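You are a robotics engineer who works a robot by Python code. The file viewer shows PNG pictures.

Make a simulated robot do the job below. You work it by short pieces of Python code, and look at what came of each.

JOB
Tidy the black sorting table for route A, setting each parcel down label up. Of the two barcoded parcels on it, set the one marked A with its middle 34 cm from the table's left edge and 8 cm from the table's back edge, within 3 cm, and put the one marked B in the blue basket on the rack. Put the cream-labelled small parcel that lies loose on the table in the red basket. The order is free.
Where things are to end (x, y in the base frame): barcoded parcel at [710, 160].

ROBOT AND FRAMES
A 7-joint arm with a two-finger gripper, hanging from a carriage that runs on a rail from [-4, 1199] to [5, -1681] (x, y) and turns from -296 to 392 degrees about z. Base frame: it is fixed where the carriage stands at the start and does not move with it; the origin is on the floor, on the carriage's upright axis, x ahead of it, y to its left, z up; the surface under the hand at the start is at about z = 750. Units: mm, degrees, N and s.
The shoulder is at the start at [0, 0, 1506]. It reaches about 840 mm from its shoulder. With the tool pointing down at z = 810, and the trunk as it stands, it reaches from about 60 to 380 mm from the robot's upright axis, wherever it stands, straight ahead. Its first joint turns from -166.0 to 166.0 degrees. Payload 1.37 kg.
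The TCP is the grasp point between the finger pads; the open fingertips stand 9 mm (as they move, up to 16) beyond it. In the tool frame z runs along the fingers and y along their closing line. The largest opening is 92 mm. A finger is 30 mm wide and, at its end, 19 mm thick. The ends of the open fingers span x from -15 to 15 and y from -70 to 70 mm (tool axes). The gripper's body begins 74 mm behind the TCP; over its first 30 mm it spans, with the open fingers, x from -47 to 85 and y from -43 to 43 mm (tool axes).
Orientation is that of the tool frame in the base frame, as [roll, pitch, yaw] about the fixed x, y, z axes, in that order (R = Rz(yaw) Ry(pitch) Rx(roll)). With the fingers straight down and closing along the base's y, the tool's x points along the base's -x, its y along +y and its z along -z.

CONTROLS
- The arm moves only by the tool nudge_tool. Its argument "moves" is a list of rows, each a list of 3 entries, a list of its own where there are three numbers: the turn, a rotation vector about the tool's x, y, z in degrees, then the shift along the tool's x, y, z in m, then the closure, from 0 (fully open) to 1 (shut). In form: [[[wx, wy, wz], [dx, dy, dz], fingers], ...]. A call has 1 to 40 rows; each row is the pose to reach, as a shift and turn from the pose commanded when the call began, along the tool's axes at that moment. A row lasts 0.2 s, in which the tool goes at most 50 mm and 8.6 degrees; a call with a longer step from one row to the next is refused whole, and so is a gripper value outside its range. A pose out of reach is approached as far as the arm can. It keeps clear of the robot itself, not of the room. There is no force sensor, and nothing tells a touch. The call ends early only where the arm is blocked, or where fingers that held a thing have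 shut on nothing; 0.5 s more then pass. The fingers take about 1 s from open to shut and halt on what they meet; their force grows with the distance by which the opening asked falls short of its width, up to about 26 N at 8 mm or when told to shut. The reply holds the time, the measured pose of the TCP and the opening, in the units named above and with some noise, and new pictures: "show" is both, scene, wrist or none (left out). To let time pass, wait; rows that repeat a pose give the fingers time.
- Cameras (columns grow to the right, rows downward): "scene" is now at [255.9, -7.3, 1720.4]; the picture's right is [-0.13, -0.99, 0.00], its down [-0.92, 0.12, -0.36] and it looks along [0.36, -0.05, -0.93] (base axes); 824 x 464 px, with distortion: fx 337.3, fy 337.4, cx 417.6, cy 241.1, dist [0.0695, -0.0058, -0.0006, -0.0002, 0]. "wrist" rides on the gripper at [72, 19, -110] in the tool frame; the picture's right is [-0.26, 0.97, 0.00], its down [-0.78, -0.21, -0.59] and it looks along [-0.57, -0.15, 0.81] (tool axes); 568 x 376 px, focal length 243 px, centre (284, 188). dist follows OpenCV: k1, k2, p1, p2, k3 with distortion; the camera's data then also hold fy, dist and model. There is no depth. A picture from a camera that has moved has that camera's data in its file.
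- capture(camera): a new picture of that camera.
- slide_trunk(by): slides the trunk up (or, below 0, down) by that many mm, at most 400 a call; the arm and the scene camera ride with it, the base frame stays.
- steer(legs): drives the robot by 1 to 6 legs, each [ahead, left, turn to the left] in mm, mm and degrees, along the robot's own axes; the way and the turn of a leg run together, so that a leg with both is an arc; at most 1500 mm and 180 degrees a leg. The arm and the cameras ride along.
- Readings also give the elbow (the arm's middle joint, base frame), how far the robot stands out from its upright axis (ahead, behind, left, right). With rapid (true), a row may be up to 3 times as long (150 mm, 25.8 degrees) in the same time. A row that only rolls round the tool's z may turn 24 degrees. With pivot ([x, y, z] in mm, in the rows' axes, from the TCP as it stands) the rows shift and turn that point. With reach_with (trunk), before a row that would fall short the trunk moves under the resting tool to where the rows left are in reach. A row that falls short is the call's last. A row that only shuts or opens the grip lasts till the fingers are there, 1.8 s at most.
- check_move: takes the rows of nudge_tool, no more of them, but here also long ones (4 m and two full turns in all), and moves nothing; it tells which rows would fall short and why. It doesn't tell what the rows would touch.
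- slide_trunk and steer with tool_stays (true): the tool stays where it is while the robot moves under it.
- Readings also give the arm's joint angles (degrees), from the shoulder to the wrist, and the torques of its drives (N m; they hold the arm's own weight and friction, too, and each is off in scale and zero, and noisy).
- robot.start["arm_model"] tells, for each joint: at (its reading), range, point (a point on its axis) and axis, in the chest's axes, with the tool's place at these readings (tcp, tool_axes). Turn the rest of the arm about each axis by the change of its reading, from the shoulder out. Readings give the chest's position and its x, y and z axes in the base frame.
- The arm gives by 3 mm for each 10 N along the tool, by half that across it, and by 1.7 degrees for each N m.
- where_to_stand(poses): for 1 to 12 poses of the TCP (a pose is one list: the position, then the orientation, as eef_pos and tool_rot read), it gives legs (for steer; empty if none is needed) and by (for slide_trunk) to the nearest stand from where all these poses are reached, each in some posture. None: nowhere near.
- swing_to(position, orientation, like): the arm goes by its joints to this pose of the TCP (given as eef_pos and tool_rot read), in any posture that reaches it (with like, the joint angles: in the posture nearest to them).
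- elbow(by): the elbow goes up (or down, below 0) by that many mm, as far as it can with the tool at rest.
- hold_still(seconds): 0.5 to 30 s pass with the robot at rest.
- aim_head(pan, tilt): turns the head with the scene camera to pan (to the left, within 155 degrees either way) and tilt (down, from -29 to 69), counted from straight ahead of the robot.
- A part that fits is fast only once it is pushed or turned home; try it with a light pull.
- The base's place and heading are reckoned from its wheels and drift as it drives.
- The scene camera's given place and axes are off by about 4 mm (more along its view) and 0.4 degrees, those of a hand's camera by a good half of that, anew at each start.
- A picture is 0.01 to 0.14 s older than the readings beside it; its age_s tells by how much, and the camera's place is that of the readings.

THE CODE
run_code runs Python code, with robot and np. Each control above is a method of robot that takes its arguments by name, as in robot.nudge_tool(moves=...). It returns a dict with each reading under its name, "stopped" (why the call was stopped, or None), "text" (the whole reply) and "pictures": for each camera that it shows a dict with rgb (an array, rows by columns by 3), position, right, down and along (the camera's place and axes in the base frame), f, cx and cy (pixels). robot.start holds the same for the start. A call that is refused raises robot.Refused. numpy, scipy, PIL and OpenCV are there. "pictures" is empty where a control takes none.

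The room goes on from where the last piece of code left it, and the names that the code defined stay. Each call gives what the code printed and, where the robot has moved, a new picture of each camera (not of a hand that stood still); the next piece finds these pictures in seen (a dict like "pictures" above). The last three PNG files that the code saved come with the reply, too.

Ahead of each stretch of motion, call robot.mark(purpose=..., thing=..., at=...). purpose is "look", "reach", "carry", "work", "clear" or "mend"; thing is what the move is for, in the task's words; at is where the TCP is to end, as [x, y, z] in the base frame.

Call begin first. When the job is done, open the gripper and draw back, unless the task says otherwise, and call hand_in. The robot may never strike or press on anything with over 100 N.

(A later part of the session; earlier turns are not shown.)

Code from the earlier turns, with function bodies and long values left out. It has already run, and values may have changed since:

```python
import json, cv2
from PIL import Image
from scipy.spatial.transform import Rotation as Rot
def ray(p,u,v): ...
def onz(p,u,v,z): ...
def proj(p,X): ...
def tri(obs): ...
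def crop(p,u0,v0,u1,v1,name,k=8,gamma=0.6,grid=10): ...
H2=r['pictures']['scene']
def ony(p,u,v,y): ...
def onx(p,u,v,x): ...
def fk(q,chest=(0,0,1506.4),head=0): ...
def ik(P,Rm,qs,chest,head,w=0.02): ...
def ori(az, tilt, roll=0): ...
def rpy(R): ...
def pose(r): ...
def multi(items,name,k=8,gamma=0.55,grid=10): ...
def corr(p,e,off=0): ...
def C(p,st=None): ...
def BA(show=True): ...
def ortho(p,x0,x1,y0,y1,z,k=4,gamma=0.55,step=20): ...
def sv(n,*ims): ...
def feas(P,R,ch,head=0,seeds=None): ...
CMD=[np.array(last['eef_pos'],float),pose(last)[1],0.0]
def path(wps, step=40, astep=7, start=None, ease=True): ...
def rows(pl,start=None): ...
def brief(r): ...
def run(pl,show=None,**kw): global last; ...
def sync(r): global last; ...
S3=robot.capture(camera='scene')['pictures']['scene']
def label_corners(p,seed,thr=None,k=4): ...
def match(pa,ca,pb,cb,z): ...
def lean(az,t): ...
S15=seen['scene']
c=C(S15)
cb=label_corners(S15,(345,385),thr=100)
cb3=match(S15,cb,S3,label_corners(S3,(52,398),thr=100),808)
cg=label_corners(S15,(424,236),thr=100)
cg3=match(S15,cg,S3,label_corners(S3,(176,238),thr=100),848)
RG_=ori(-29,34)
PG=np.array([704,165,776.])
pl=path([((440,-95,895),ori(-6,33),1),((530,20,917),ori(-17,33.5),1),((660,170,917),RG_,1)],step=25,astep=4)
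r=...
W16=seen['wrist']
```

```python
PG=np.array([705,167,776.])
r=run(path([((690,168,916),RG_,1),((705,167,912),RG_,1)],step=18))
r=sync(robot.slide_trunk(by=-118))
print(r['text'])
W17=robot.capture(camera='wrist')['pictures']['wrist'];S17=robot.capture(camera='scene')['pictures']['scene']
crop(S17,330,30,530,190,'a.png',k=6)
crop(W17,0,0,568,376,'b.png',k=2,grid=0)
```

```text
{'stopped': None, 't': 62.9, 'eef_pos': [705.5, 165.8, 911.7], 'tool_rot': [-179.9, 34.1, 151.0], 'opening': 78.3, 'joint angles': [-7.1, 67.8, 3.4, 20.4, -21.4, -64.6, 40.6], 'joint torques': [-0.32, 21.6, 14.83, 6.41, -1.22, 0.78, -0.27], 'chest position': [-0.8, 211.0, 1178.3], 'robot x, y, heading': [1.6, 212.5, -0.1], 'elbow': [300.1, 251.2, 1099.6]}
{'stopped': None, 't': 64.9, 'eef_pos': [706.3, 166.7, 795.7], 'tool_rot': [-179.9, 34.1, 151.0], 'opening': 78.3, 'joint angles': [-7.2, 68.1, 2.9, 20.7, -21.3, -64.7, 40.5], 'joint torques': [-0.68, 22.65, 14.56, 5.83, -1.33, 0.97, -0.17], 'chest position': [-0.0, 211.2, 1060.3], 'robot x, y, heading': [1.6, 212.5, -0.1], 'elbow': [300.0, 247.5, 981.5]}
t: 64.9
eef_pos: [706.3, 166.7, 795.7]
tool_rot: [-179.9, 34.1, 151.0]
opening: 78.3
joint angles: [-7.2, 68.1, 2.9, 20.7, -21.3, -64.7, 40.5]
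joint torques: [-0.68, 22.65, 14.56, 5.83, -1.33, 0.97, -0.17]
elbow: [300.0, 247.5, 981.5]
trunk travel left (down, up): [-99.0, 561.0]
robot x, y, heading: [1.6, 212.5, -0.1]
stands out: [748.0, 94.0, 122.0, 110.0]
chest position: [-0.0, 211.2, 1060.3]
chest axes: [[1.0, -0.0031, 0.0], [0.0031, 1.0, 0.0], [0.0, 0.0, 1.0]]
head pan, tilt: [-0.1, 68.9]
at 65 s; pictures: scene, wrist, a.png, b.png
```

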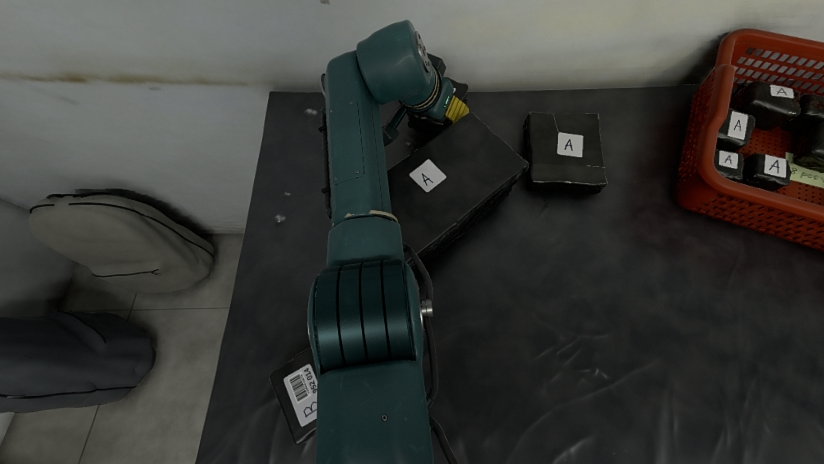

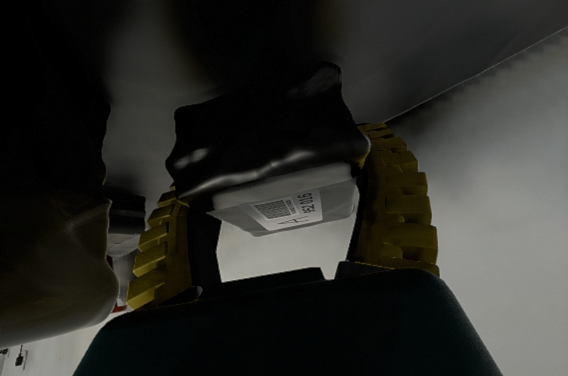

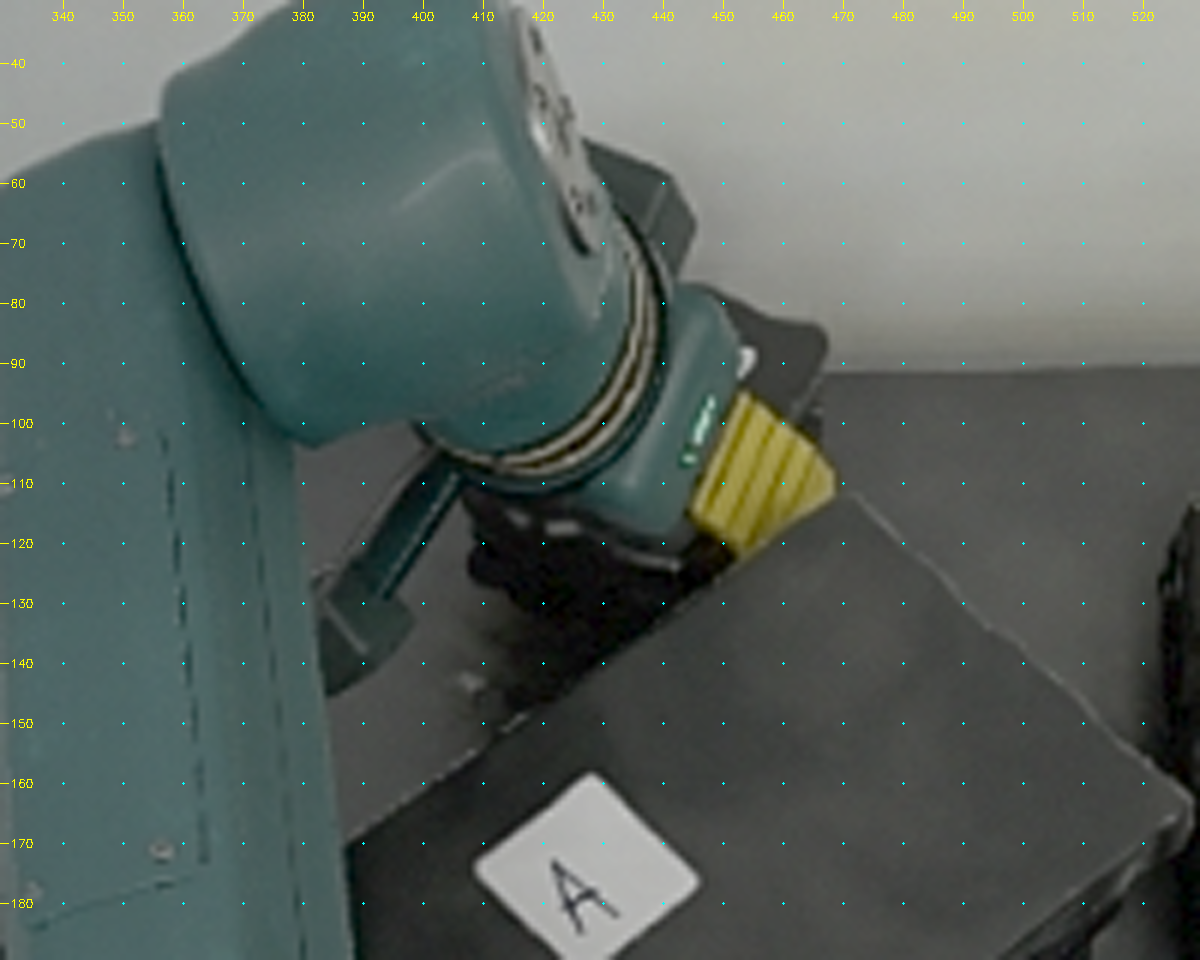

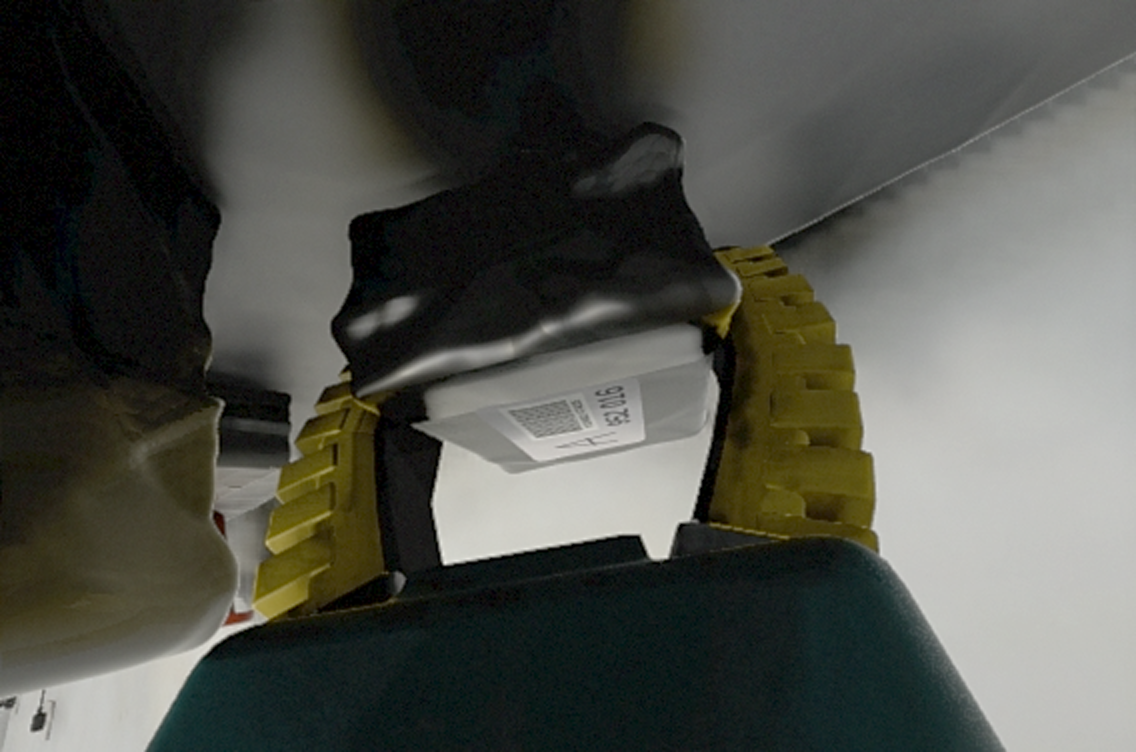

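```python
pl=path([((705.5,166,775.5),RG_,1)],step=9)
print(robot.check_move(moves=rows(pl))['text'])
r=run(pl,show='wrist');W18=r['pictures']['wrist']
robot.mark(purpose="clear",thing="barcoded parcel A",at=[705,166,1050])
r=run([(CMD[0].copy(),RG_,0.01)],show='wrist');W19=r['pictures']['wrist']
sv('a.png',*[(255*(w['rgb']/255)**.6).astype(np.uint8) for w in (W18,W19)])
cH2=C(H2)
fr=onz(cH2,446,339,0);fl=onz(cH2,288,276.5,0);br=onz(cH2,472,286,0)
print(fr,fl,br)
for n,(u,v) in dict(s4top=(462,117.5),s4bot=(461,129.5),s3top=(453,217.5),s3bot=(452,225.5),post_l=(457,180),post_r=(467,180)).items(): print(n,ony(cH2,u,v,fr[1]).round())
print('base',onz(cH2,392,189,905),onz(cH2,454,203,905),onz(cH2,468,203,905))
for z in (1000,1015): print(z,[onz(cH2,*uv,z).round() for uv in [(380,170),(411,133),(496,149),(474,191)]])
print('floor',onz(cH2,413,157,910),onz(cH2,457,165,910),onz(cH2,478,170,910))
print('labels',[onz(cH2,*uv,950).round() for uv in [(413,174),(436.5,179.5),(455,184),(470,178)]])
```

```text
every row is in reach
{'stopped': None, 't': 66.2, 'eef_pos': [704.5, 166.7, 775.6], 'tool_rot': [179.9, 33.9, 151.0], 'opening': 78.3, 'joint angles': [-7.1, 68.2, 0.8, 19.7, -21.7, -62.0, 41.6], 'joint torques': [-0.98, 19.92, 12.85, 4.69, -0.93, 0.41, -0.26], 'chest position': [0.4, 211.1, 1060.4], 'robot x, y, heading': [1.6, 212.5, -0.1], 'elbow': [297.8, 247.1, 979.5]}
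{'stopped': None, 't': 66.9, 'eef_pos': [704.0, 166.9, 773.5], 'tool_rot': [179.9, 33.9, 151.0], 'opening': 91.6, 'joint angles': [-7.0, 68.8, 0.1, 19.2, -21.8, -61.4, 41.9], 'joint torques': [-0.78, 21.05, 14.19, 5.75, -1.21, 0.82, -0.18], 'chest position': [0.1, 211.2, 1060.3], 'robot x, y, heading': [1.6, 212.5, -0.1], 'elbow': [303.1, 246.0, 986.0]}
[ -87.1 1024.4    0. ] [-1201.1  1015.9     0. ] [ -69.3 1445.7    0. ]
s4top [-120. 1024. 1295.]
s4bot [-119. 1024. 1257.]
s3top [-116. 1024.  901.]
s3bot [-117. 1024.  859.]
post_l [-115. 1024. 1073.]
post_r [ -80. 1024. 1083.]
base [-411.7 1084.3  905. ] [-141.8 1104.8  905. ] [ -90.8 1128.   905. ]
1000 [array([-449., 1063., 1000.]), array([-467., 1391., 1000.]), array([ -72., 1413., 1000.]), array([ -64., 1086., 1000.])]
1015 [array([-437., 1043., 1015.]), array([-454., 1364., 1015.]), array([ -67., 1386., 1015.]), array([ -60., 1066., 1015.])]
floor [-435.  1342.5  910. ] [-223.6 1363.9  910. ] [-124.3 1364.   910. ]
labels [array([-350., 1161.,  950.]), array([-245., 1165.,  950.]), array([-164., 1167.,  950.]), array([-123., 1232.,  950.])]
at 67 s; pictures: scene, wrist, a.png
```

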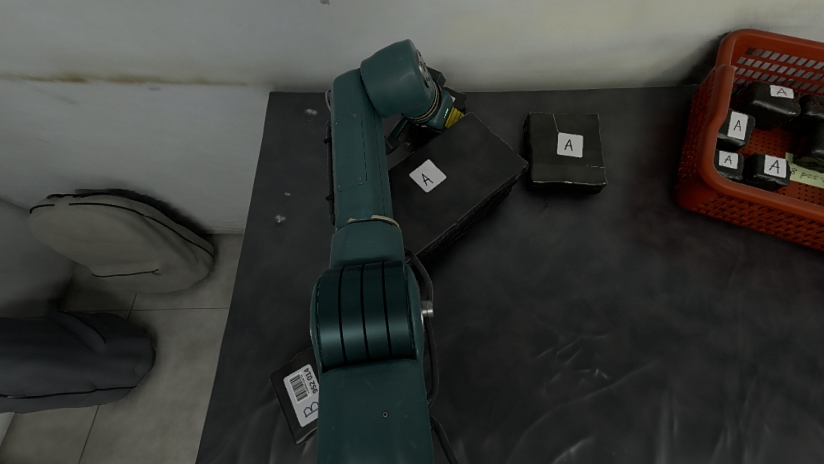

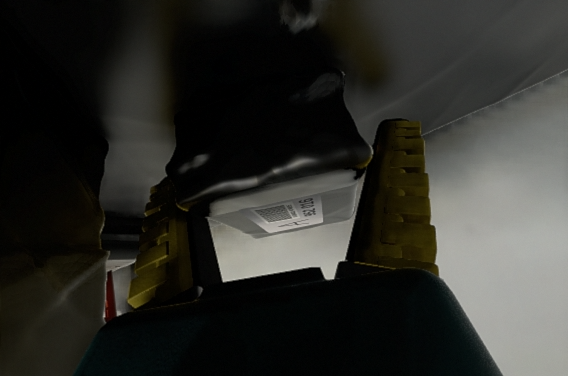

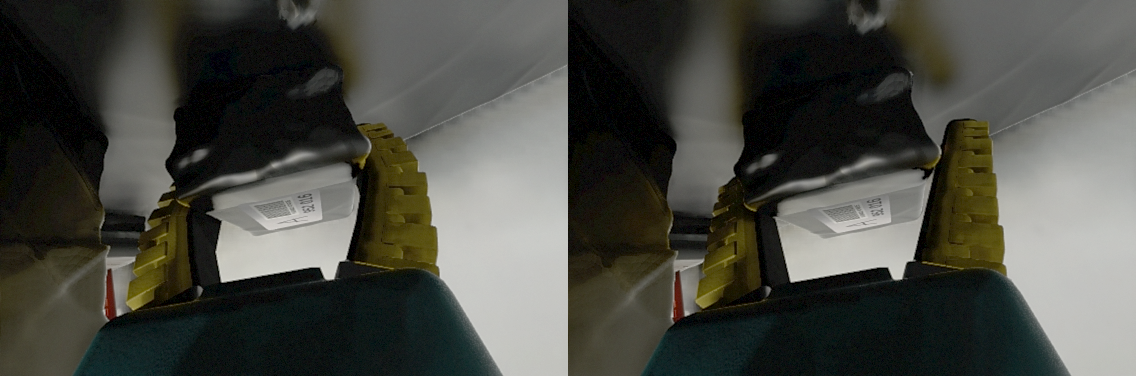

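```python
RB=ori(31,28);PB=np.array([234,341,784.])
for ys in (212,):
  for h in (1300,1330,1360,1400,1440):
    for P in (PB,PB-70*RB[:,2],PB+[0,0,100]):
        q,ep,er=feas(P,RB,(0,ys,h),seeds=[[-50,-30,30,100,-10,-80,20]]);print(ys,h,P,q,round(ep,1),round(er,1),fk(q,(0,ys,h))[2][3])
def circ(c,a,r,n=36):
    a=a/np.linalg.norm(a);u=np.cross(a,[0.3,0.5,0.8]);u/=np.linalg.norm(u);v=np.cross(a,u)
    t=np.linspace(0,2*np.pi,n,endpoint=False);return c+r*(np.outer(np.cos(t),u)+np.outer(np.sin(t),v))
def boxp(lo,hi,n=4):
    g=np.stack(np.meshgrid(*[np.linspace(a,b,n) for a,b in zip(lo,hi)]),-1).reshape(-1,3)
    return g[((g==np.array(lo))|(g==np.array(hi))).sum(1)>=2]
def body(q,ch,head=0,PR=None):
    P,R,pts,axs=fk(q,ch,head);d=np.zeros(3) if PR is None else PR[0]-P
    w=pts[5];a6=axs[5];f=axs[4];e=w-60*a6
    parts=dict(
     j6=np.vstack([circ(w+a6*s_,a6,40) for s_ in (-28,5,38)]),
     j7=np.vstack([circ(w+R[:,2]*s_,R[:,2],38) for s_ in (40,70,90)]),
     fore=np.vstack([circ(e+a6*s_,a6,40) for s_ in (-30,30)]+[circ(e-f*s_,f,42) for s_ in range(0,260,30)]),
     elb=np.vstack([circ(pts[3]+axs[3]*s_,axs[3],52) for s_ in (-45,45)]+[circ(pts[2]+axs[3]*s_,axs[3],55) for s_ in (-50,50)]),
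     palm=P+boxp((-25,-45,-130),(25,45,-74))@R.T,
     fit=P+boxp((-47,-16,-125),(-25,16,-85))@R.T,
     cam=P+boxp((60,4,-135),(92,36,-100))@R.T,
     fing=P+np.array([[x,s_*y,z] for x in (-15,15) for s_ in (-1,1) for y,z in ((45,-72),(60,-31),(73,1),(53,10),(35,16))])@R.T)
    return {k:v+d for k,v in parts.items()}
def overlay(p,parts,box,k=5):
    u0,v0,u1,v1=box
    im=np.ascontiguousarray(cv2.resize((255*(p['rgb'][v0:v1,u0:u1]/255)**.65).astype(np.uint8),None,fx=k,fy=k,interpolation=cv2.INTER_CUBIC))
    cols=[(255,0,0),(0,255,0),(255,255,0),(0,255,255),(255,0,255),(255,128,0),(255,255,255),(0,0,255)]*3
    for c_,v in zip(cols,parts.values()):
        for u_,v_ in proj(p,v):
            if abs(u_)<3000 and abs(v_)<3000: cv2.circle(im,(int((u_-u0+.5)*k),int((v_-v0+.5)*k)),2,c_,-1)
    return im
Sx=seen['scene']
sv('a.png',overlay(C(Sx),body(r['joint angles'],r['chest position'],-0.18,pose(r)),(290,15,500,260)))
print(fk(r['joint angles'],r['chest position'],-0.18)[0],r['eef_pos'])
```

```text
212 1300 [234. 341. 784.] [-49.  -44.8  22.5 107.1  -9.8 -58.4  21.1] 0.0 0.0 [ -89.7  109.  1031.9]
212 1300 [205.8 324.1 845.8] [-53.7 -54.9  24.5 121.9 -11.5 -65.8  25.1] 0.0 0.0 [-104.3   69.9 1058.2]
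212 1300 [234. 341. 884.] [-49.  -49.7  30.  122.7  -8.6 -76.3  18.1] 0.0 0.0 [ -90.8  107.4 1040.6]
212 1330 [234. 341. 784.] [-48.9 -42.3  20.2 101.7 -10.4 -53.3  22.2] 0.0 0.0 [ -86.   113.4 1057. ]
212 1330 [205.8 324.1 845.8] [-53.7 -53.1  22.6 116.7 -12.  -60.6  26.2] 0.0 0.0 [-102.8   72.1 1084.3]
212 1330 [234. 341. 884.] [-49.  -48.8  27.6 118.5  -8.9 -70.7  19. ] 0.0 0.0 [ -92.4  105.6 1069.3]
212 1360 [234. 341. 784.] [-48.9 -39.3  17.9  95.9 -11.1 -48.2  23.4] 0.0 0.0 [ -80.9  119.4 1081.4]
212 1360 [205.8 324.1 845.8] [-53.6 -50.8  20.7 111.3 -12.6 -55.6  27.4] 0.0 0.0 [-100.2   76.1 1109.1]
212 1360 [234. 341. 884.] [-49.  -47.4  25.4 113.8  -9.2 -65.3  19.9] 0.0 0.0 [ -92.3  105.8 1096.9]
212 1400 [234. 341. 784.] [-48.7 -34.5  14.4  87.5 -12.5 -41.2  25.3] 0.0 0.0 [ -71.8  130.1 1113.1]
212 1400 [205.8 324.1 845.8] [-53.5 -47.1  18.  103.5 -13.7 -49.1  29.1] 0.0 0.0 [ -94.8   84.  1140.6]
212 1400 [234. 341. 884.] [-49.  -44.8  22.5 107.1  -9.8 -58.4  21.1] 0.0 0.0 [ -89.7  109.  1131.9]
212 1440 [234. 341. 784.] [-48.5 -28.6  10.4  78.1 -14.7 -33.8  27.9] 0.0 0.0 [ -59.8  144.3 1144.2]
212 1440 [205.8 324.1 845.8] [-53.3 -42.5  15.   95.3 -15.3 -42.6  31.2] 0.0 0.0 [ -87.5   94.7 1170.7]
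212 1440 [234. 341. 884.] [-48.9 -41.3  19.4  99.8 -10.6 -51.6  22.6] 0.0 0.0 [ -84.4  115.2 1165.2]
[705.3 165.9 773.2] [704.0, 166.9, 773.5]
at 67 s; pictures: a.png
```

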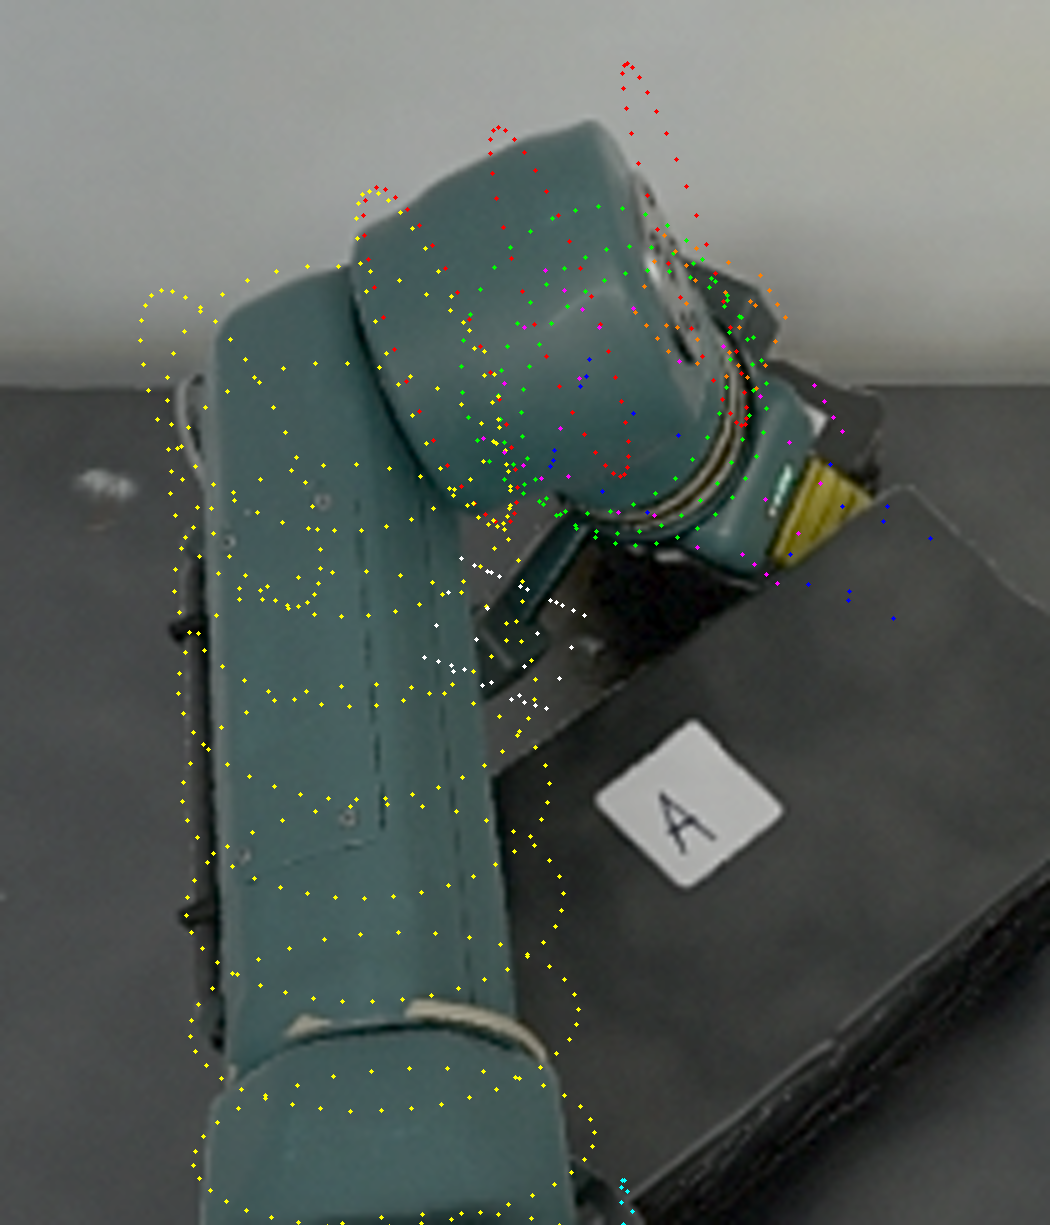

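```python
r=sync(robot.slide_trunk(by=270))
plB=path([((480,260,985),ori(0,31),0),((280,315,925),ori(25,28),0),(PB-75*RB[:,2],RB,0)])
print(len(plB),robot.check_move(moves=rows(plB+path([(PB,RB,0)],start=plB[-1],step=22)))['text'])
```

```text
{'stopped': None, 't': 70.8, 'eef_pos': [703.7, 166.0, 1042.6], 'tool_rot': [179.9, 33.9, 151.0], 'opening': 91.6, 'joint angles': [-7.0, 68.3, 2.3, 17.3, -21.9, -61.2, 42.0], 'joint torques': [-0.62, 20.95, 13.97, 5.66, -1.04, 0.68, -0.25], 'chest position': [-0.2, 211.3, 1328.2], 'robot x, y, heading': [1.6, 212.5, -0.1], 'elbow': [298.6, 249.0, 1247.7]}
16 every row is in reach
at 71 s; pictures: scene, wrist
```

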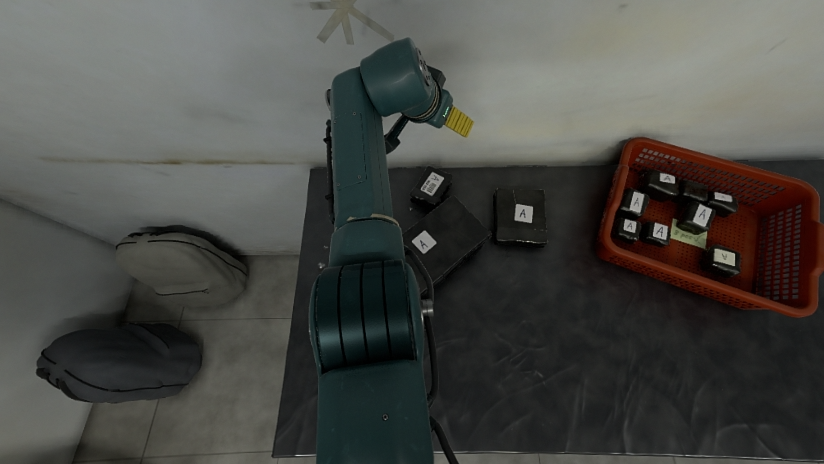

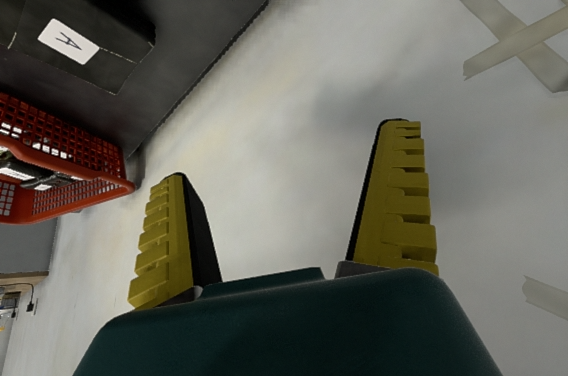

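```python
S20=seen['scene'];c=C(S20)
ca=label_corners(S20,(432,183),thr=100)
print(np.array([onz(c,*u,793) for u in ca]).mean(0), onz(c,310.5,169,750))
print(np.array([onz(c,*u,852.7) for u in label_corners(S20,(424,243),thr=100)]))
sv('a.png',ortho(c,610,800,70,260,791))
```

```text
[706.7 164.7 793. ] [778.5 493.7 750. ]
[[551.2 188.  852.7]
 [520.6 161.9 852.7]
 [495.4 190.9 852.7]
 [524.6 217.9 852.7]]
at 71 s; pictures: a.png
```

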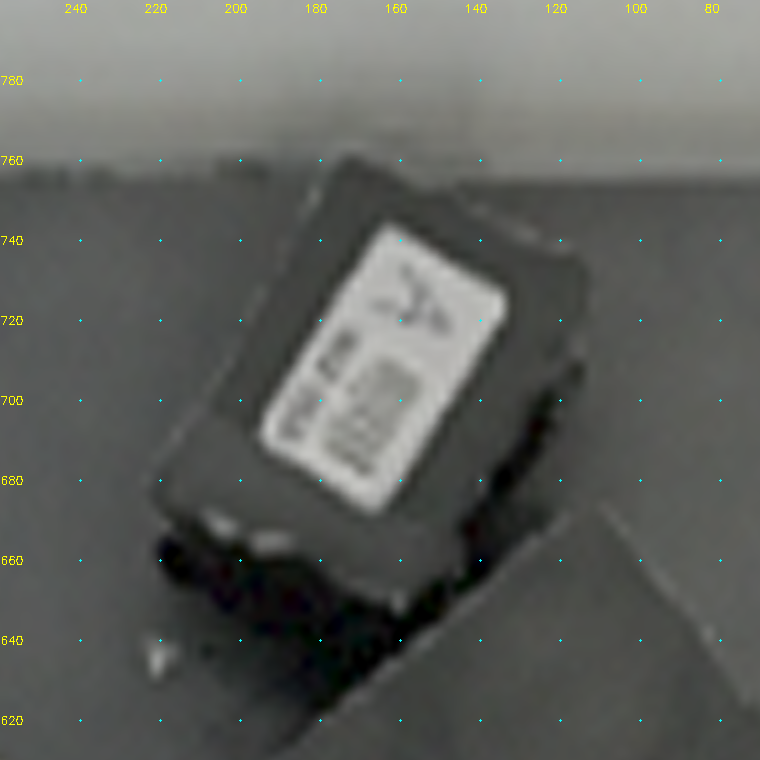

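```python
robot.mark(purpose="reach",thing="barcoded parcel B",at=PB.tolist())
r=run(plB);W21=robot.capture(camera='wrist')['pictures']['wrist']
seed=proj(W21,(231,345,808))[0]
c21=label_corners(W21,seed,thr=100);cb_=match(W21,c21,S15,cb,808)
for a,b in zip(c21,cb_): print(a,b,tri([(W21,*a),(C(S15),*b)]))
sv('a.png',ortho(W21,150,310,270,430,805),ortho(C(S15),150,310,270,430,805))
```

```text
{'stopped': None, 't': 74.5, 'eef_pos': [204.6, 323.4, 853.3], 'tool_rot': [-180.0, 27.9, -149.2], 'opening': 91.6, 'joint angles': [-54.1, -53.4, 22.5, 118.1, -12.1, -61.8, 26.4], 'joint torques': [-0.43, -2.41, 5.57, 5.45, -0.94, 0.86, -0.21], 'chest position': [-2.0, 211.1, 1331.9], 'robot x, y, heading': [1.6, 212.5, -0.1], 'elbow': [-106.0, 71.5, 1084.3]}
[311.8 116. ] [341.4 408.6] (array([196.9, 346.4, 810.4]), [1.3, 1.3])
[320.  165.4] [328.  377.1] (array([250.6, 376.8, 810.5]), [1.1, 1.1])
[278.7 174.4] [345.  366.8] (array([268. , 345.4, 810.9]), [1.4, 1.4])
[257.9 129.4] [358.7 397.6] (array([214.2, 315.6, 810.8]), [1.3, 1.3])
at 74 s; pictures: scene, wrist, a.png
```

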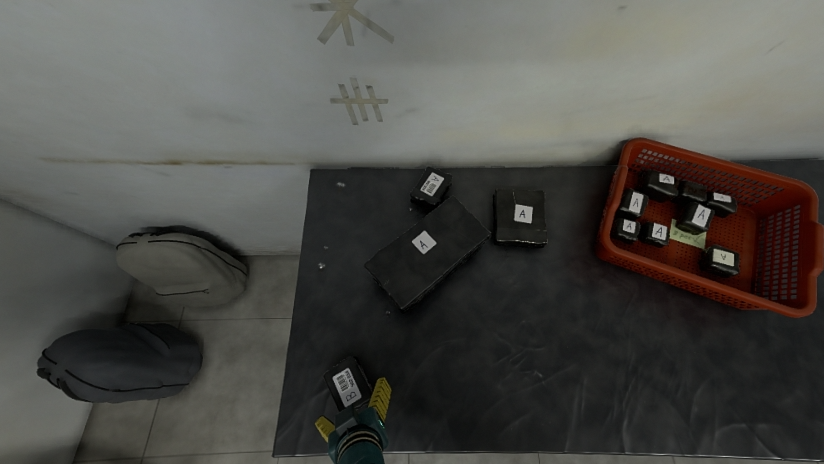

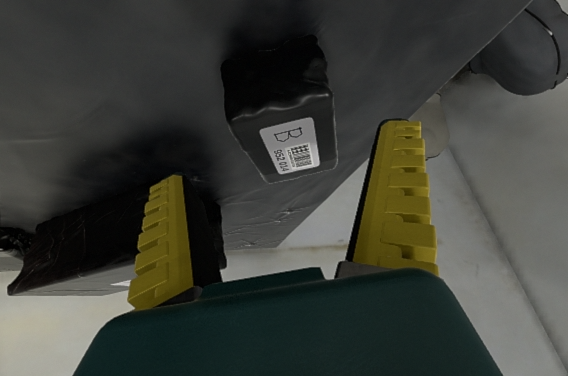

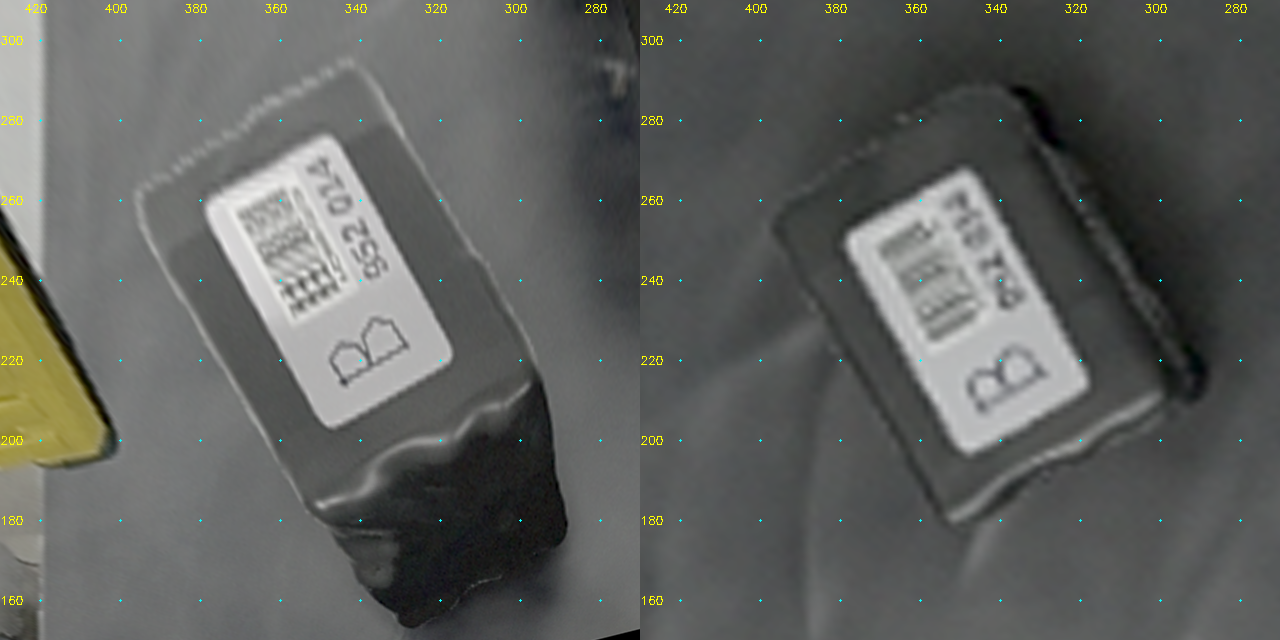

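```python
RB=ori(30,28);PB=np.array([238,344.3,787.5])
pl=path([(PB,RB,0)],step=22)
pl+=[(PB,RB,1.0)]*2
r=run(pl,show='wrist');W22=r['pictures']['wrist'];GB=pose(r)
robot.mark(purpose="carry",thing="barcoded parcel B to the blue basket",at=[-290,1275,944])
r=run(path([(PB+[0,0,35],RB,1)],step=12),show='wrist');W23=r['pictures']['wrist']
sv('a.png',W22['rgb'],W23['rgb'])
```

```text
{'stopped': None, 't': 76.7, 'eef_pos': [238.4, 344.0, 789.5], 'tool_rot': [179.7, 27.9, -150.1], 'opening': 72.5, 'joint angles': [-49.4, -40.7, 19.3, 102.6, -10.8, -55.0, 23.6], 'joint torques': [-0.34, -0.78, 6.25, 5.47, -0.86, 0.69, -0.28], 'chest position': [-1.9, 211.1, 1331.9], 'robot x, y, heading': [1.6, 212.5, -0.1], 'elbow': [-84.1, 114.6, 1052.8]}
{'stopped': None, 't': 78.0, 'eef_pos': [238.9, 345.9, 825.5], 'tool_rot': [179.8, 27.9, -150.2], 'opening': 72.5, 'joint angles': [-49.5, -43.7, 22.6, 108.5, -10.1, -61.2, 22.3], 'joint torques': [-0.48, 0.02, 6.96, 5.82, -1.11, 0.88, -0.21], 'chest position': [-1.9, 211.2, 1331.9], 'robot x, y, heading': [1.6, 212.5, -0.1], 'elbow': [-85.4, 108.6, 1059.5]}
at 78 s; pictures: scene, wrist, a.png
```

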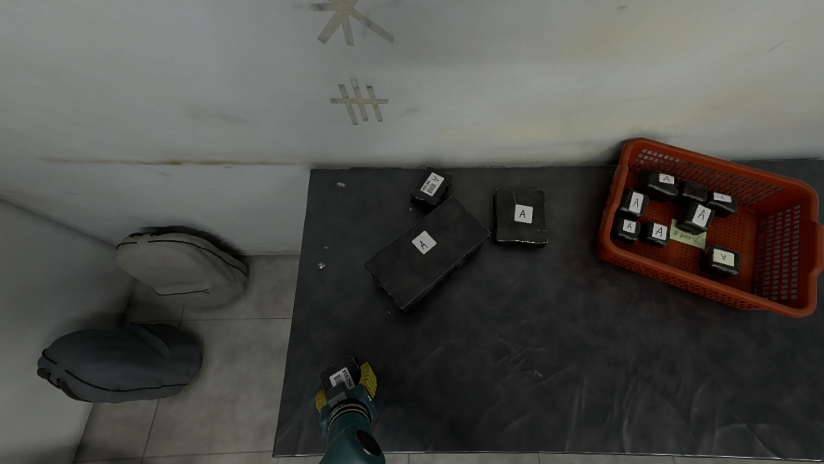

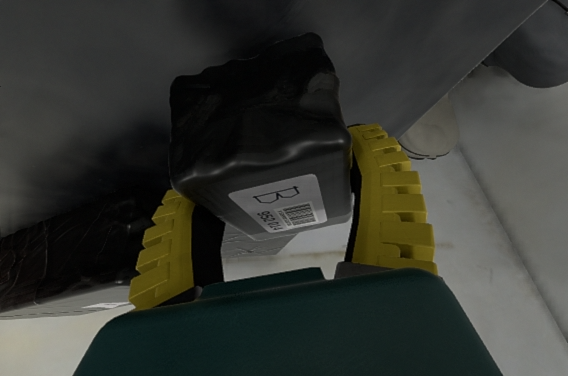

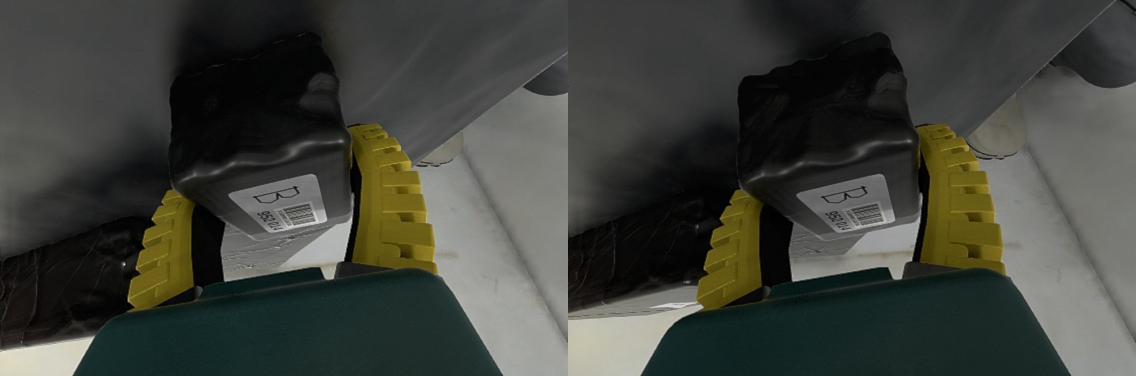

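```python
robot.mark(purpose="look",thing="blue basket on the rack",at=r['eef_pos'])
r=robot.aim_head(pan=122,tilt=40);last=r
H3=r['pictures']['scene'];cH3=C(H3);print(H3['position'])
uv=proj(cH3,[(-450,1060,1005),(-65,1400,1005),(-100,1024,1295),(-100,1024,859)]);print(uv)
u0,v0=(uv.min(0)-25).astype(int);u1,v1=(uv.max(0)+25).astype(int)
crop(H3,u0,max(v0,0),u1,v1,'a.png',k=6,gamma=.8)
Image.fromarray(H3['rgb']).resize((1648,928),Image.LANCZOS).save('h.png')
```

```text
[ 153.6  284.3 1579.9]
[[383.2 185.8]
 [529.2 172.2]
 [490.6 122.2]
 [470.7 261.8]]
at 80 s; pictures: scene, wrist, a.png, h.png
```

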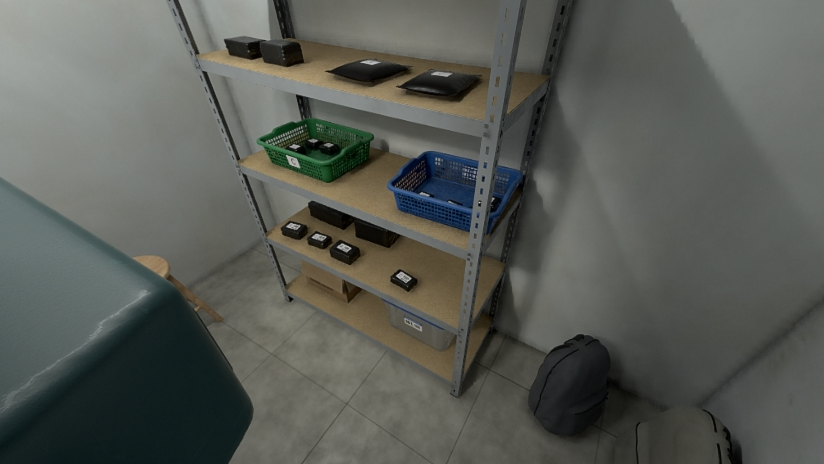

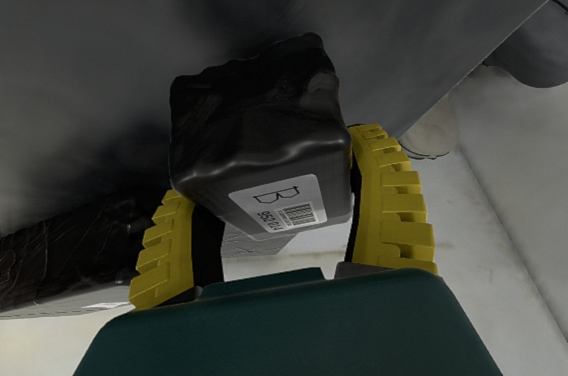

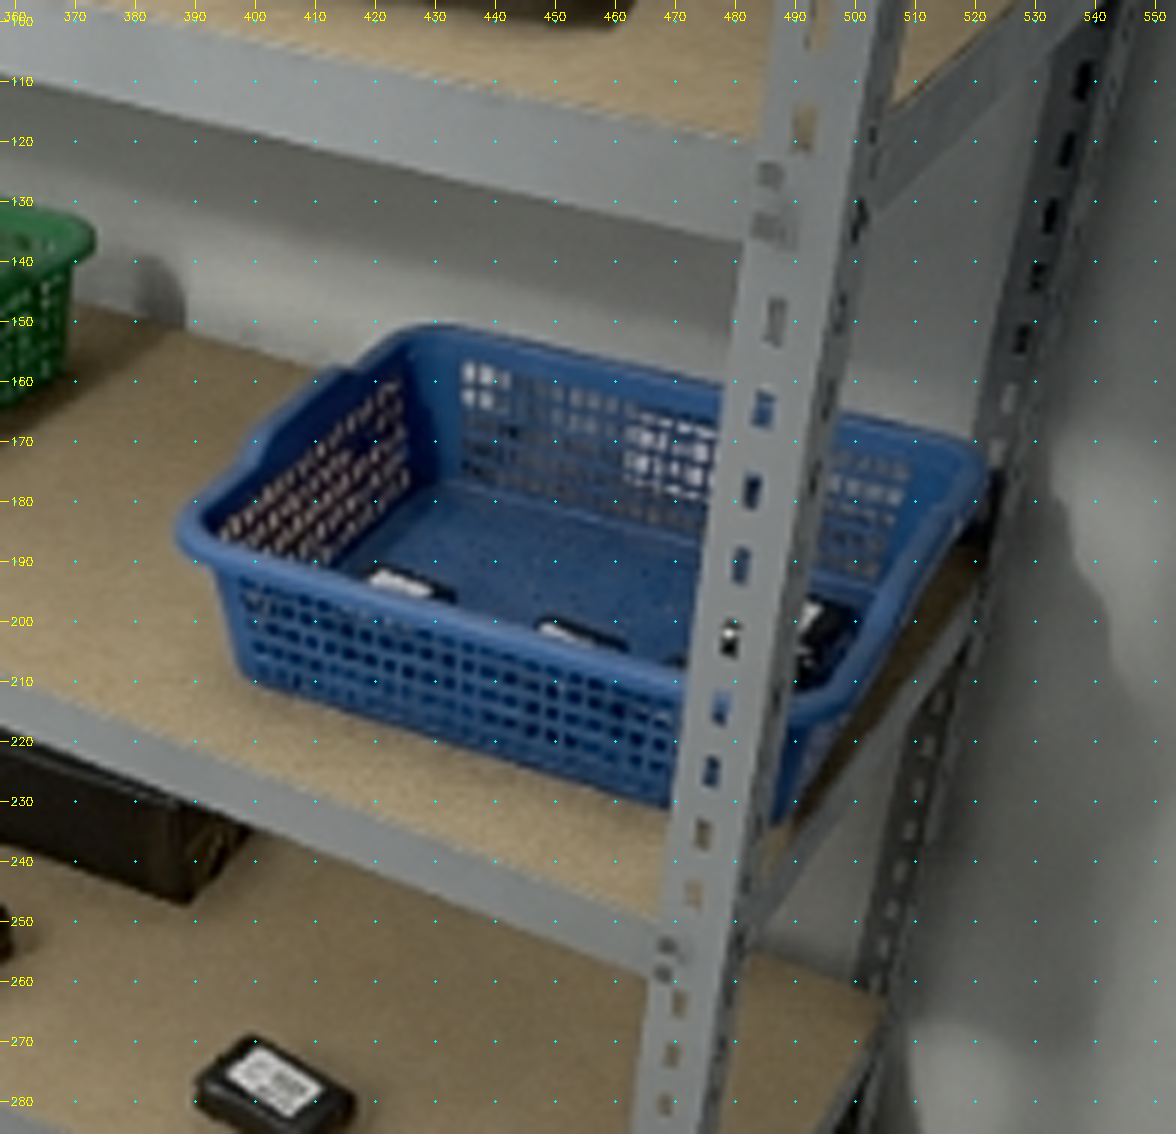

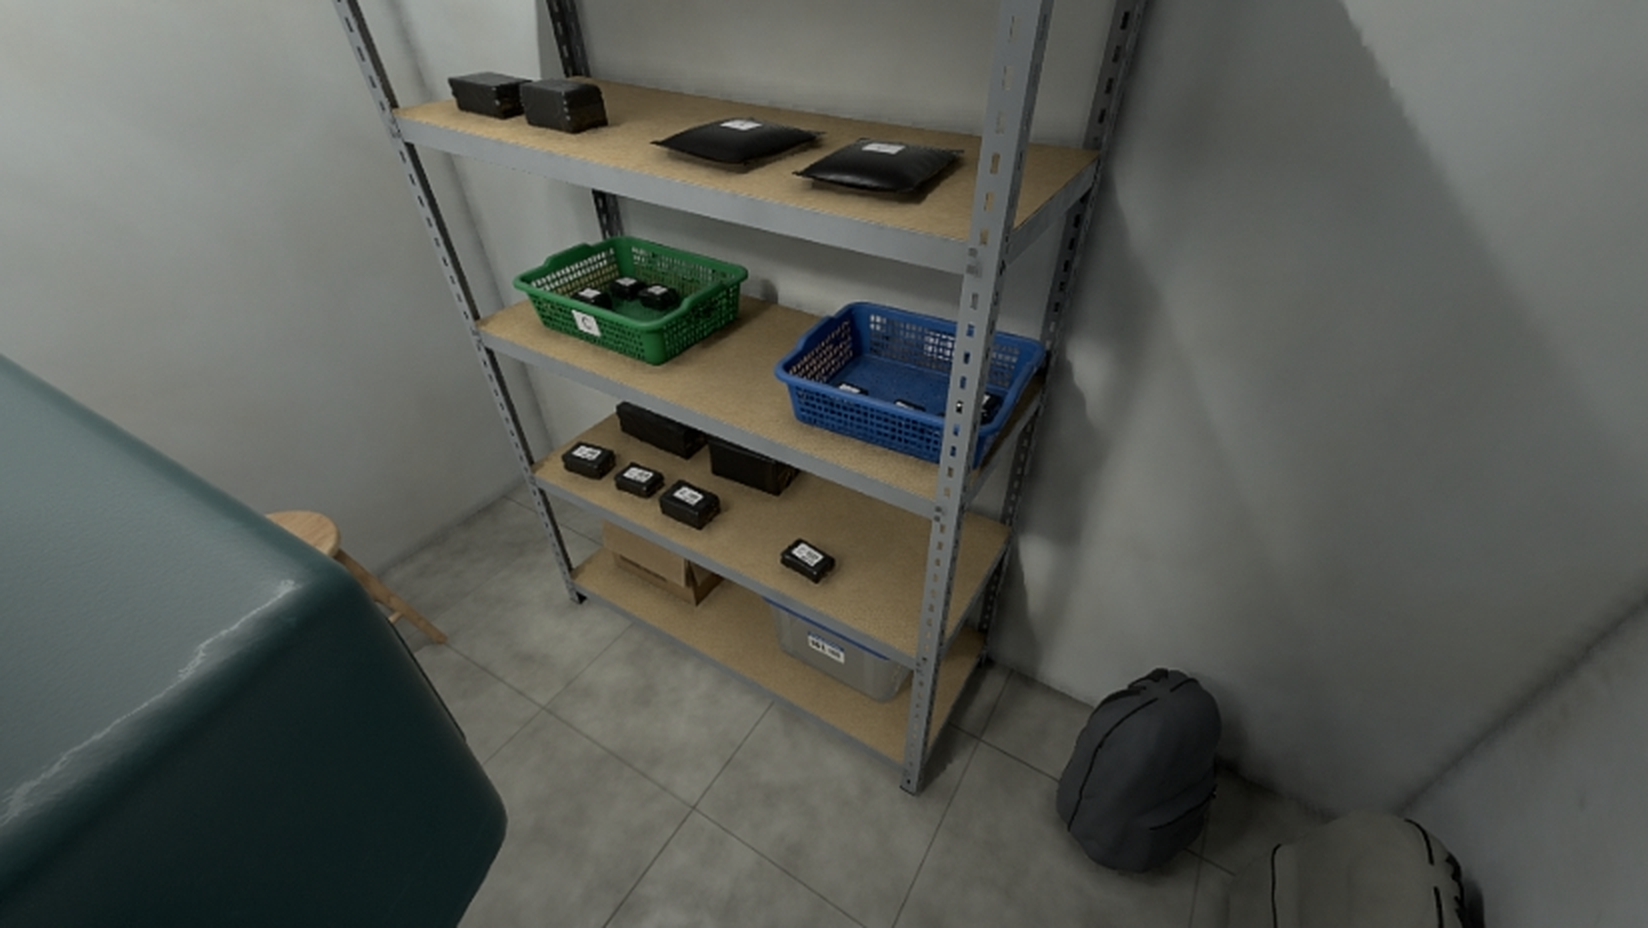

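```python
print(onz(cH3,457,397.5,0),onz(cH3,288,301.5,0))
for n,a,b in [('rivet4',(464.8,121.3),(485.8,125.7)),('rivet3',(454.7,221),(468.7,254)),('s4bot',(461.3,129.7),(481.3,136.7)),('s3top',(453,217.5),(466.7,250.3)),('hole',(464.7,150),(485,165)),('bhole',(418.3,141.5),(435.5,158.7)),('bbase',(392,189),(399,211))]:
    print(n,tri([(cH2,*a),(cH3,*b)]),ony(cH3,*b,1022).round(),ony(cH2,*a,1022).round())
# held parcel in the tool frame
Rz30=Rot.from_euler('z',30,degrees=True).as_matrix()
BT=((boxp((-46,-34,0),(46,34,61),n=6)@Rz30.T+[235,342.5,750])-GB[0])@GB[1]
ENV=dict(beam=((-1200,1020,1255),(-80,1450,1300)),post=((-118,1020,0),(-80,1060,2000)),rpost=((-118,1410,0),(-75,1450,2000)),
 front=((-455,1055,900),(-65,1100,1008)),back=((-465,1362,900),(-65,1410,1008)),left=((-465,1055,900),(-415,1400,1018)),right=((-110,1060,900),(-62,1400,1018)),
 small=((-385,1100,900),(-100,1198,957)))
def sd(p,b):
    lo,hi=np.array(b[0]),np.array(b[1]);d=np.maximum(lo-p,p-hi)
    return (np.linalg.norm(np.maximum(d,0),axis=1)+np.minimum(d.max(1),0)).min()
def clear(q,ch,held=True,head=0):
    parts=body(q,ch,head);P,R,_,_=fk(q,ch,head)
    if held: parts['B']=P+BT@R.T
    return sorted((round(float(sd(v,b))),k,e) for k,v in parts.items() for e,b in ENV.items())[:3]
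def ikn(P,R,qs,ch):
    q,ep,er=ik(np.array(P,float),R,qs,ch,0,w=0.01);return q,ep+4*er
for ys in (700,760):
  for az in (100,115):
    print('ys',ys,'az',az);ch=(0,ys,1332);q=np.array([-150,0,30,100,-40,-80,40.])
    for P,t in [((-270,1090,1095),48),((-278,1150,1078),52),((-284,1200,1050),52),((-290,1262,1020),42),((-292,1278,985),32),((-292,1278,945),28)]:
        q,e=ikn(P,ori(az,t),q,ch);print(P,t,q.round(),round(e,1),clear(q,ch))
```

```text
[ -79.1 1026.     0. ] [-1197.5  1019.2     0. ]
rivet4 (array([-108.6, 1020.1, 1286.8]), [0.1, 0.1]) [-109. 1022. 1286.] [-109. 1022. 1286.]
rivet3 (array([-99.5, 996. , 912.6]), [0.6, 0.6]) [-109. 1022.  889.] [-107. 1022.  888.]
s4bot (array([-116.5, 1020.6, 1258.9]), [0.4, 0.4]) [-117. 1022. 1259.] [-117. 1022. 1258.]
s3top (array([-107.7,  997.3,  924.2]), [0.7, 0.7]) [-117. 1022.  901.] [-115. 1022.  903.]
hole (array([-108.5, 1054.5, 1173.9]), [0.3, 0.3]) [ -98. 1022. 1191.] [ -99. 1022. 1193.]
bhole (array([-409.7, 1346.4,  992.4]), [0.0, 0.0]) [-237. 1022. 1173.] [-262. 1022. 1186.]
bbase (array([-430.9, 1117.8,  876.7]), [0.2, 0.2]) [-364. 1022.  957.] [-376. 1022.  957.]
ys 700 az 100
(-270, 1090, 1095) 48 [-146.   -2.   32.  100.  -32.  -92.   33.] 0.0 [(33, 'B', 'front'), (34, 'j7', 'beam'), (40, 'j6', 'beam')]
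(-278, 1150, 1078) 52 [-140.    4.   27.   92.  -31.  -80.   33.] 0.0 [(4, 'j6', 'beam'), (20, 'B', 'front'), (34, 'j7', 'beam')]
(-284, 1200, 1050) 52 [-135.   11.   23.   82.  -29.  -71.   33.] 0.0 [(15, 'j6', 'beam'), (31, 'cam', 'front'), (37, 'B', 'small')]
(-290, 1262, 1020) 42 [-129.   28.   17.   63.  -20.  -71.   29.] 0.0 [(19, 'j6', 'beam'), (24, 'B', 'small'), (33, 'cam', 'front')]
(-292, 1278, 985) 32 [-127.   39.   12.   49.  -15.  -72.   28.] 0.0 [(27, 'B', 'small'), (33, 'j6', 'beam'), (34, 'B', 'back')]
(-292, 1278, 945) 28 [-126.   45.    6.   41.  -13.  -67.   28.] 0.0 [(25, 'B', 'small'), (32, 'cam', 'front'), (33, 'cam', 'small')]
ys 700 az 115
(-270, 1090, 1095) 48 [-140.   -6.   34.  106.  -19.  -89.   18.] 0.0 [(26, 'j6', 'beam'), (28, 'j7', 'beam'), (33, 'B', 'front')]
(-278, 1150, 1078) 52 [-134.   -0.   29.   98.  -16.  -77.   16.] 0.0 [(-2, 'j6', 'beam'), (16, 'B', 'front'), (32, 'fore', 'beam')]
(-284, 1200, 1050) 52 [-130.    7.   25.   87.  -13.  -69.   14.] 0.0 [(21, 'j6', 'beam'), (31, 'cam', 'front'), (34, 'fore', 'beam')]
(-290, 1262, 1020) 42 [-125.   25.   19.   68.   -7.  -70.   10.] 0.0 [(19, 'B', 'small'), (25, 'j6', 'beam'), (33, 'fore', 'beam')]
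(-292, 1278, 985) 32 [-124.   37.   13.   53.   -5.  -72.    9.] 0.0 [(22, 'B', 'small'), (29, 'B', 'back'), (38, 'fore', 'post')]
(-292, 1278, 945) 28 [-124.   42.    8.   45.   -4.  -68.    9.] 0.0 [(20, 'B', 'small'), (31, 'B', 'back'), (31, 'fing', 'small')]
ys 760 az 100
(-270, 1090, 1095) 48 [-155.   -9.   33.  107.  -38.  -97.   38.] 0.0 [(33, 'B', 'front'), (34, 'j7', 'beam'), (39, 'j6', 'beam')]
(-278, 1150, 1078) 52 [-147.   -4.   29.  100.  -36.  -85.   37.] 0.0 [(4, 'j6', 'beam'), (20, 'B', 'front'), (34, 'j7', 'beam')]
(-284, 1200, 1050) 52 [-141.    2.   25.   91.  -32.  -77.   37.] 0.0 [(15, 'j6', 'beam'), (31, 'cam', 'front'), (37, 'B', 'small')]
(-290, 1262, 1020) 42 [-134.   16.   21.   76.  -22.  -78.   32.] 0.0 [(19, 'j6', 'beam'), (24, 'B', 'small'), (33, 'cam', 'front')]
(-292, 1278, 985) 32 [-131.   25.   18.   65.  -16.  -80.   30.] 0.0 [(27, 'B', 'small'), (32, 'j6', 'beam'), (34, 'B', 'back')]
(-292, 1278, 945) 28 [-130.   28.   15.   59.  -14.  -77.   30.] 0.0 [(25, 'B', 'small'), (32, 'cam', 'front'), (33, 'cam', 'small')]
ys 760 az 115
(-270, 1090, 1095) 48 [-150.  -14.   34.  114.  -25.  -92.   24.] 0.0 [(26, 'j6', 'beam'), (28, 'j7', 'beam'), (33, 'B', 'front')]
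(-278, 1150, 1078) 52 [-142.   -9.   30.  107.  -21.  -80.   21.] 0.0 [(-2, 'j6', 'beam'), (16, 'B', 'front'), (34, 'j7', 'beam')]
(-284, 1200, 1050) 52 [-136.   -2.   27.   98.  -17.  -73.   19.] 0.0 [(19, 'j6', 'beam'), (31, 'cam', 'front'), (37, 'B', 'small')]
(-290, 1262, 1020) 42 [-130.   13.   23.   81.  -10.  -76.   13.] 0.0 [(19, 'B', 'small'), (24, 'j6', 'beam'), (33, 'fore', 'post')]
(-292, 1278, 985) 32 [-128.   23.   19.   69.   -7.  -80.   12.] 0.0 [(22, 'B', 'small'), (23, 'fore', 'post'), (29, 'B', 'back')]
(-292, 1278, 945) 28 [-127.   26.   16.   63.   -6.  -77.   12.] 0.0 [(20, 'B', 'small'), (23, 'fore', 'post'), (31, 'B', 'back')]
at 80 s; pictures: none, as the robot has not moved
```

```python
robot.mark(purpose="carry",thing="barcoded parcel B to the blue basket",at=[-292,1278,945])
pl1=path([((225,385,885),ori(38,38),1),((185,445,950),ori(52,52),1)],step=20,astep=4)
pl2=path([((60,545,1010),ori(74,52),1),((-110,585,1065),ori(92,52),1),((-272,580,1100),ori(102,52),1)],start=pl1[-1],step=22,astep=3.5)
print(len(pl1),len(pl2),robot.check_move(moves=rows(pl1+pl2))['text'])
r=run(pl1,show='wrist');W24=r['pictures']['wrist']
sv('a.png',W23['rgb'],W24['rgb'])
print(label_corners(W23,(270,205),thr=80),label_corners(W24,(270,205),thr=80))
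```

```text
10 25 every row is in reach
{'stopped': None, 't': 82.9, 'eef_pos': [184.4, 445.9, 951.8], 'tool_rot': [179.6, 52.0, -128.3], 'opening': 72.5, 'joint angles': [-76.8, -54.1, 21.7, 124.1, -27.1, -45.7, 35.6], 'joint torques': [-0.9, -1.9, 6.3, 6.39, -1.28, 1.2, -0.19], 'chest position': [-1.9, 211.1, 1331.9], 'robot x, y, heading': [1.6, 212.5, -0.1], 'elbow': [-45.2, 38.6, 1085.9]}
[[355.7 196.5]
 [343.4 261.2]
 [218.5 282.4]
 [231.1 182.9]] [[218.1 186.8]
 [321.8 197.6]
 [328.1 222. ]
 [269.3 233.7]]
at 83 s; pictures: scene, wrist, a.png
```

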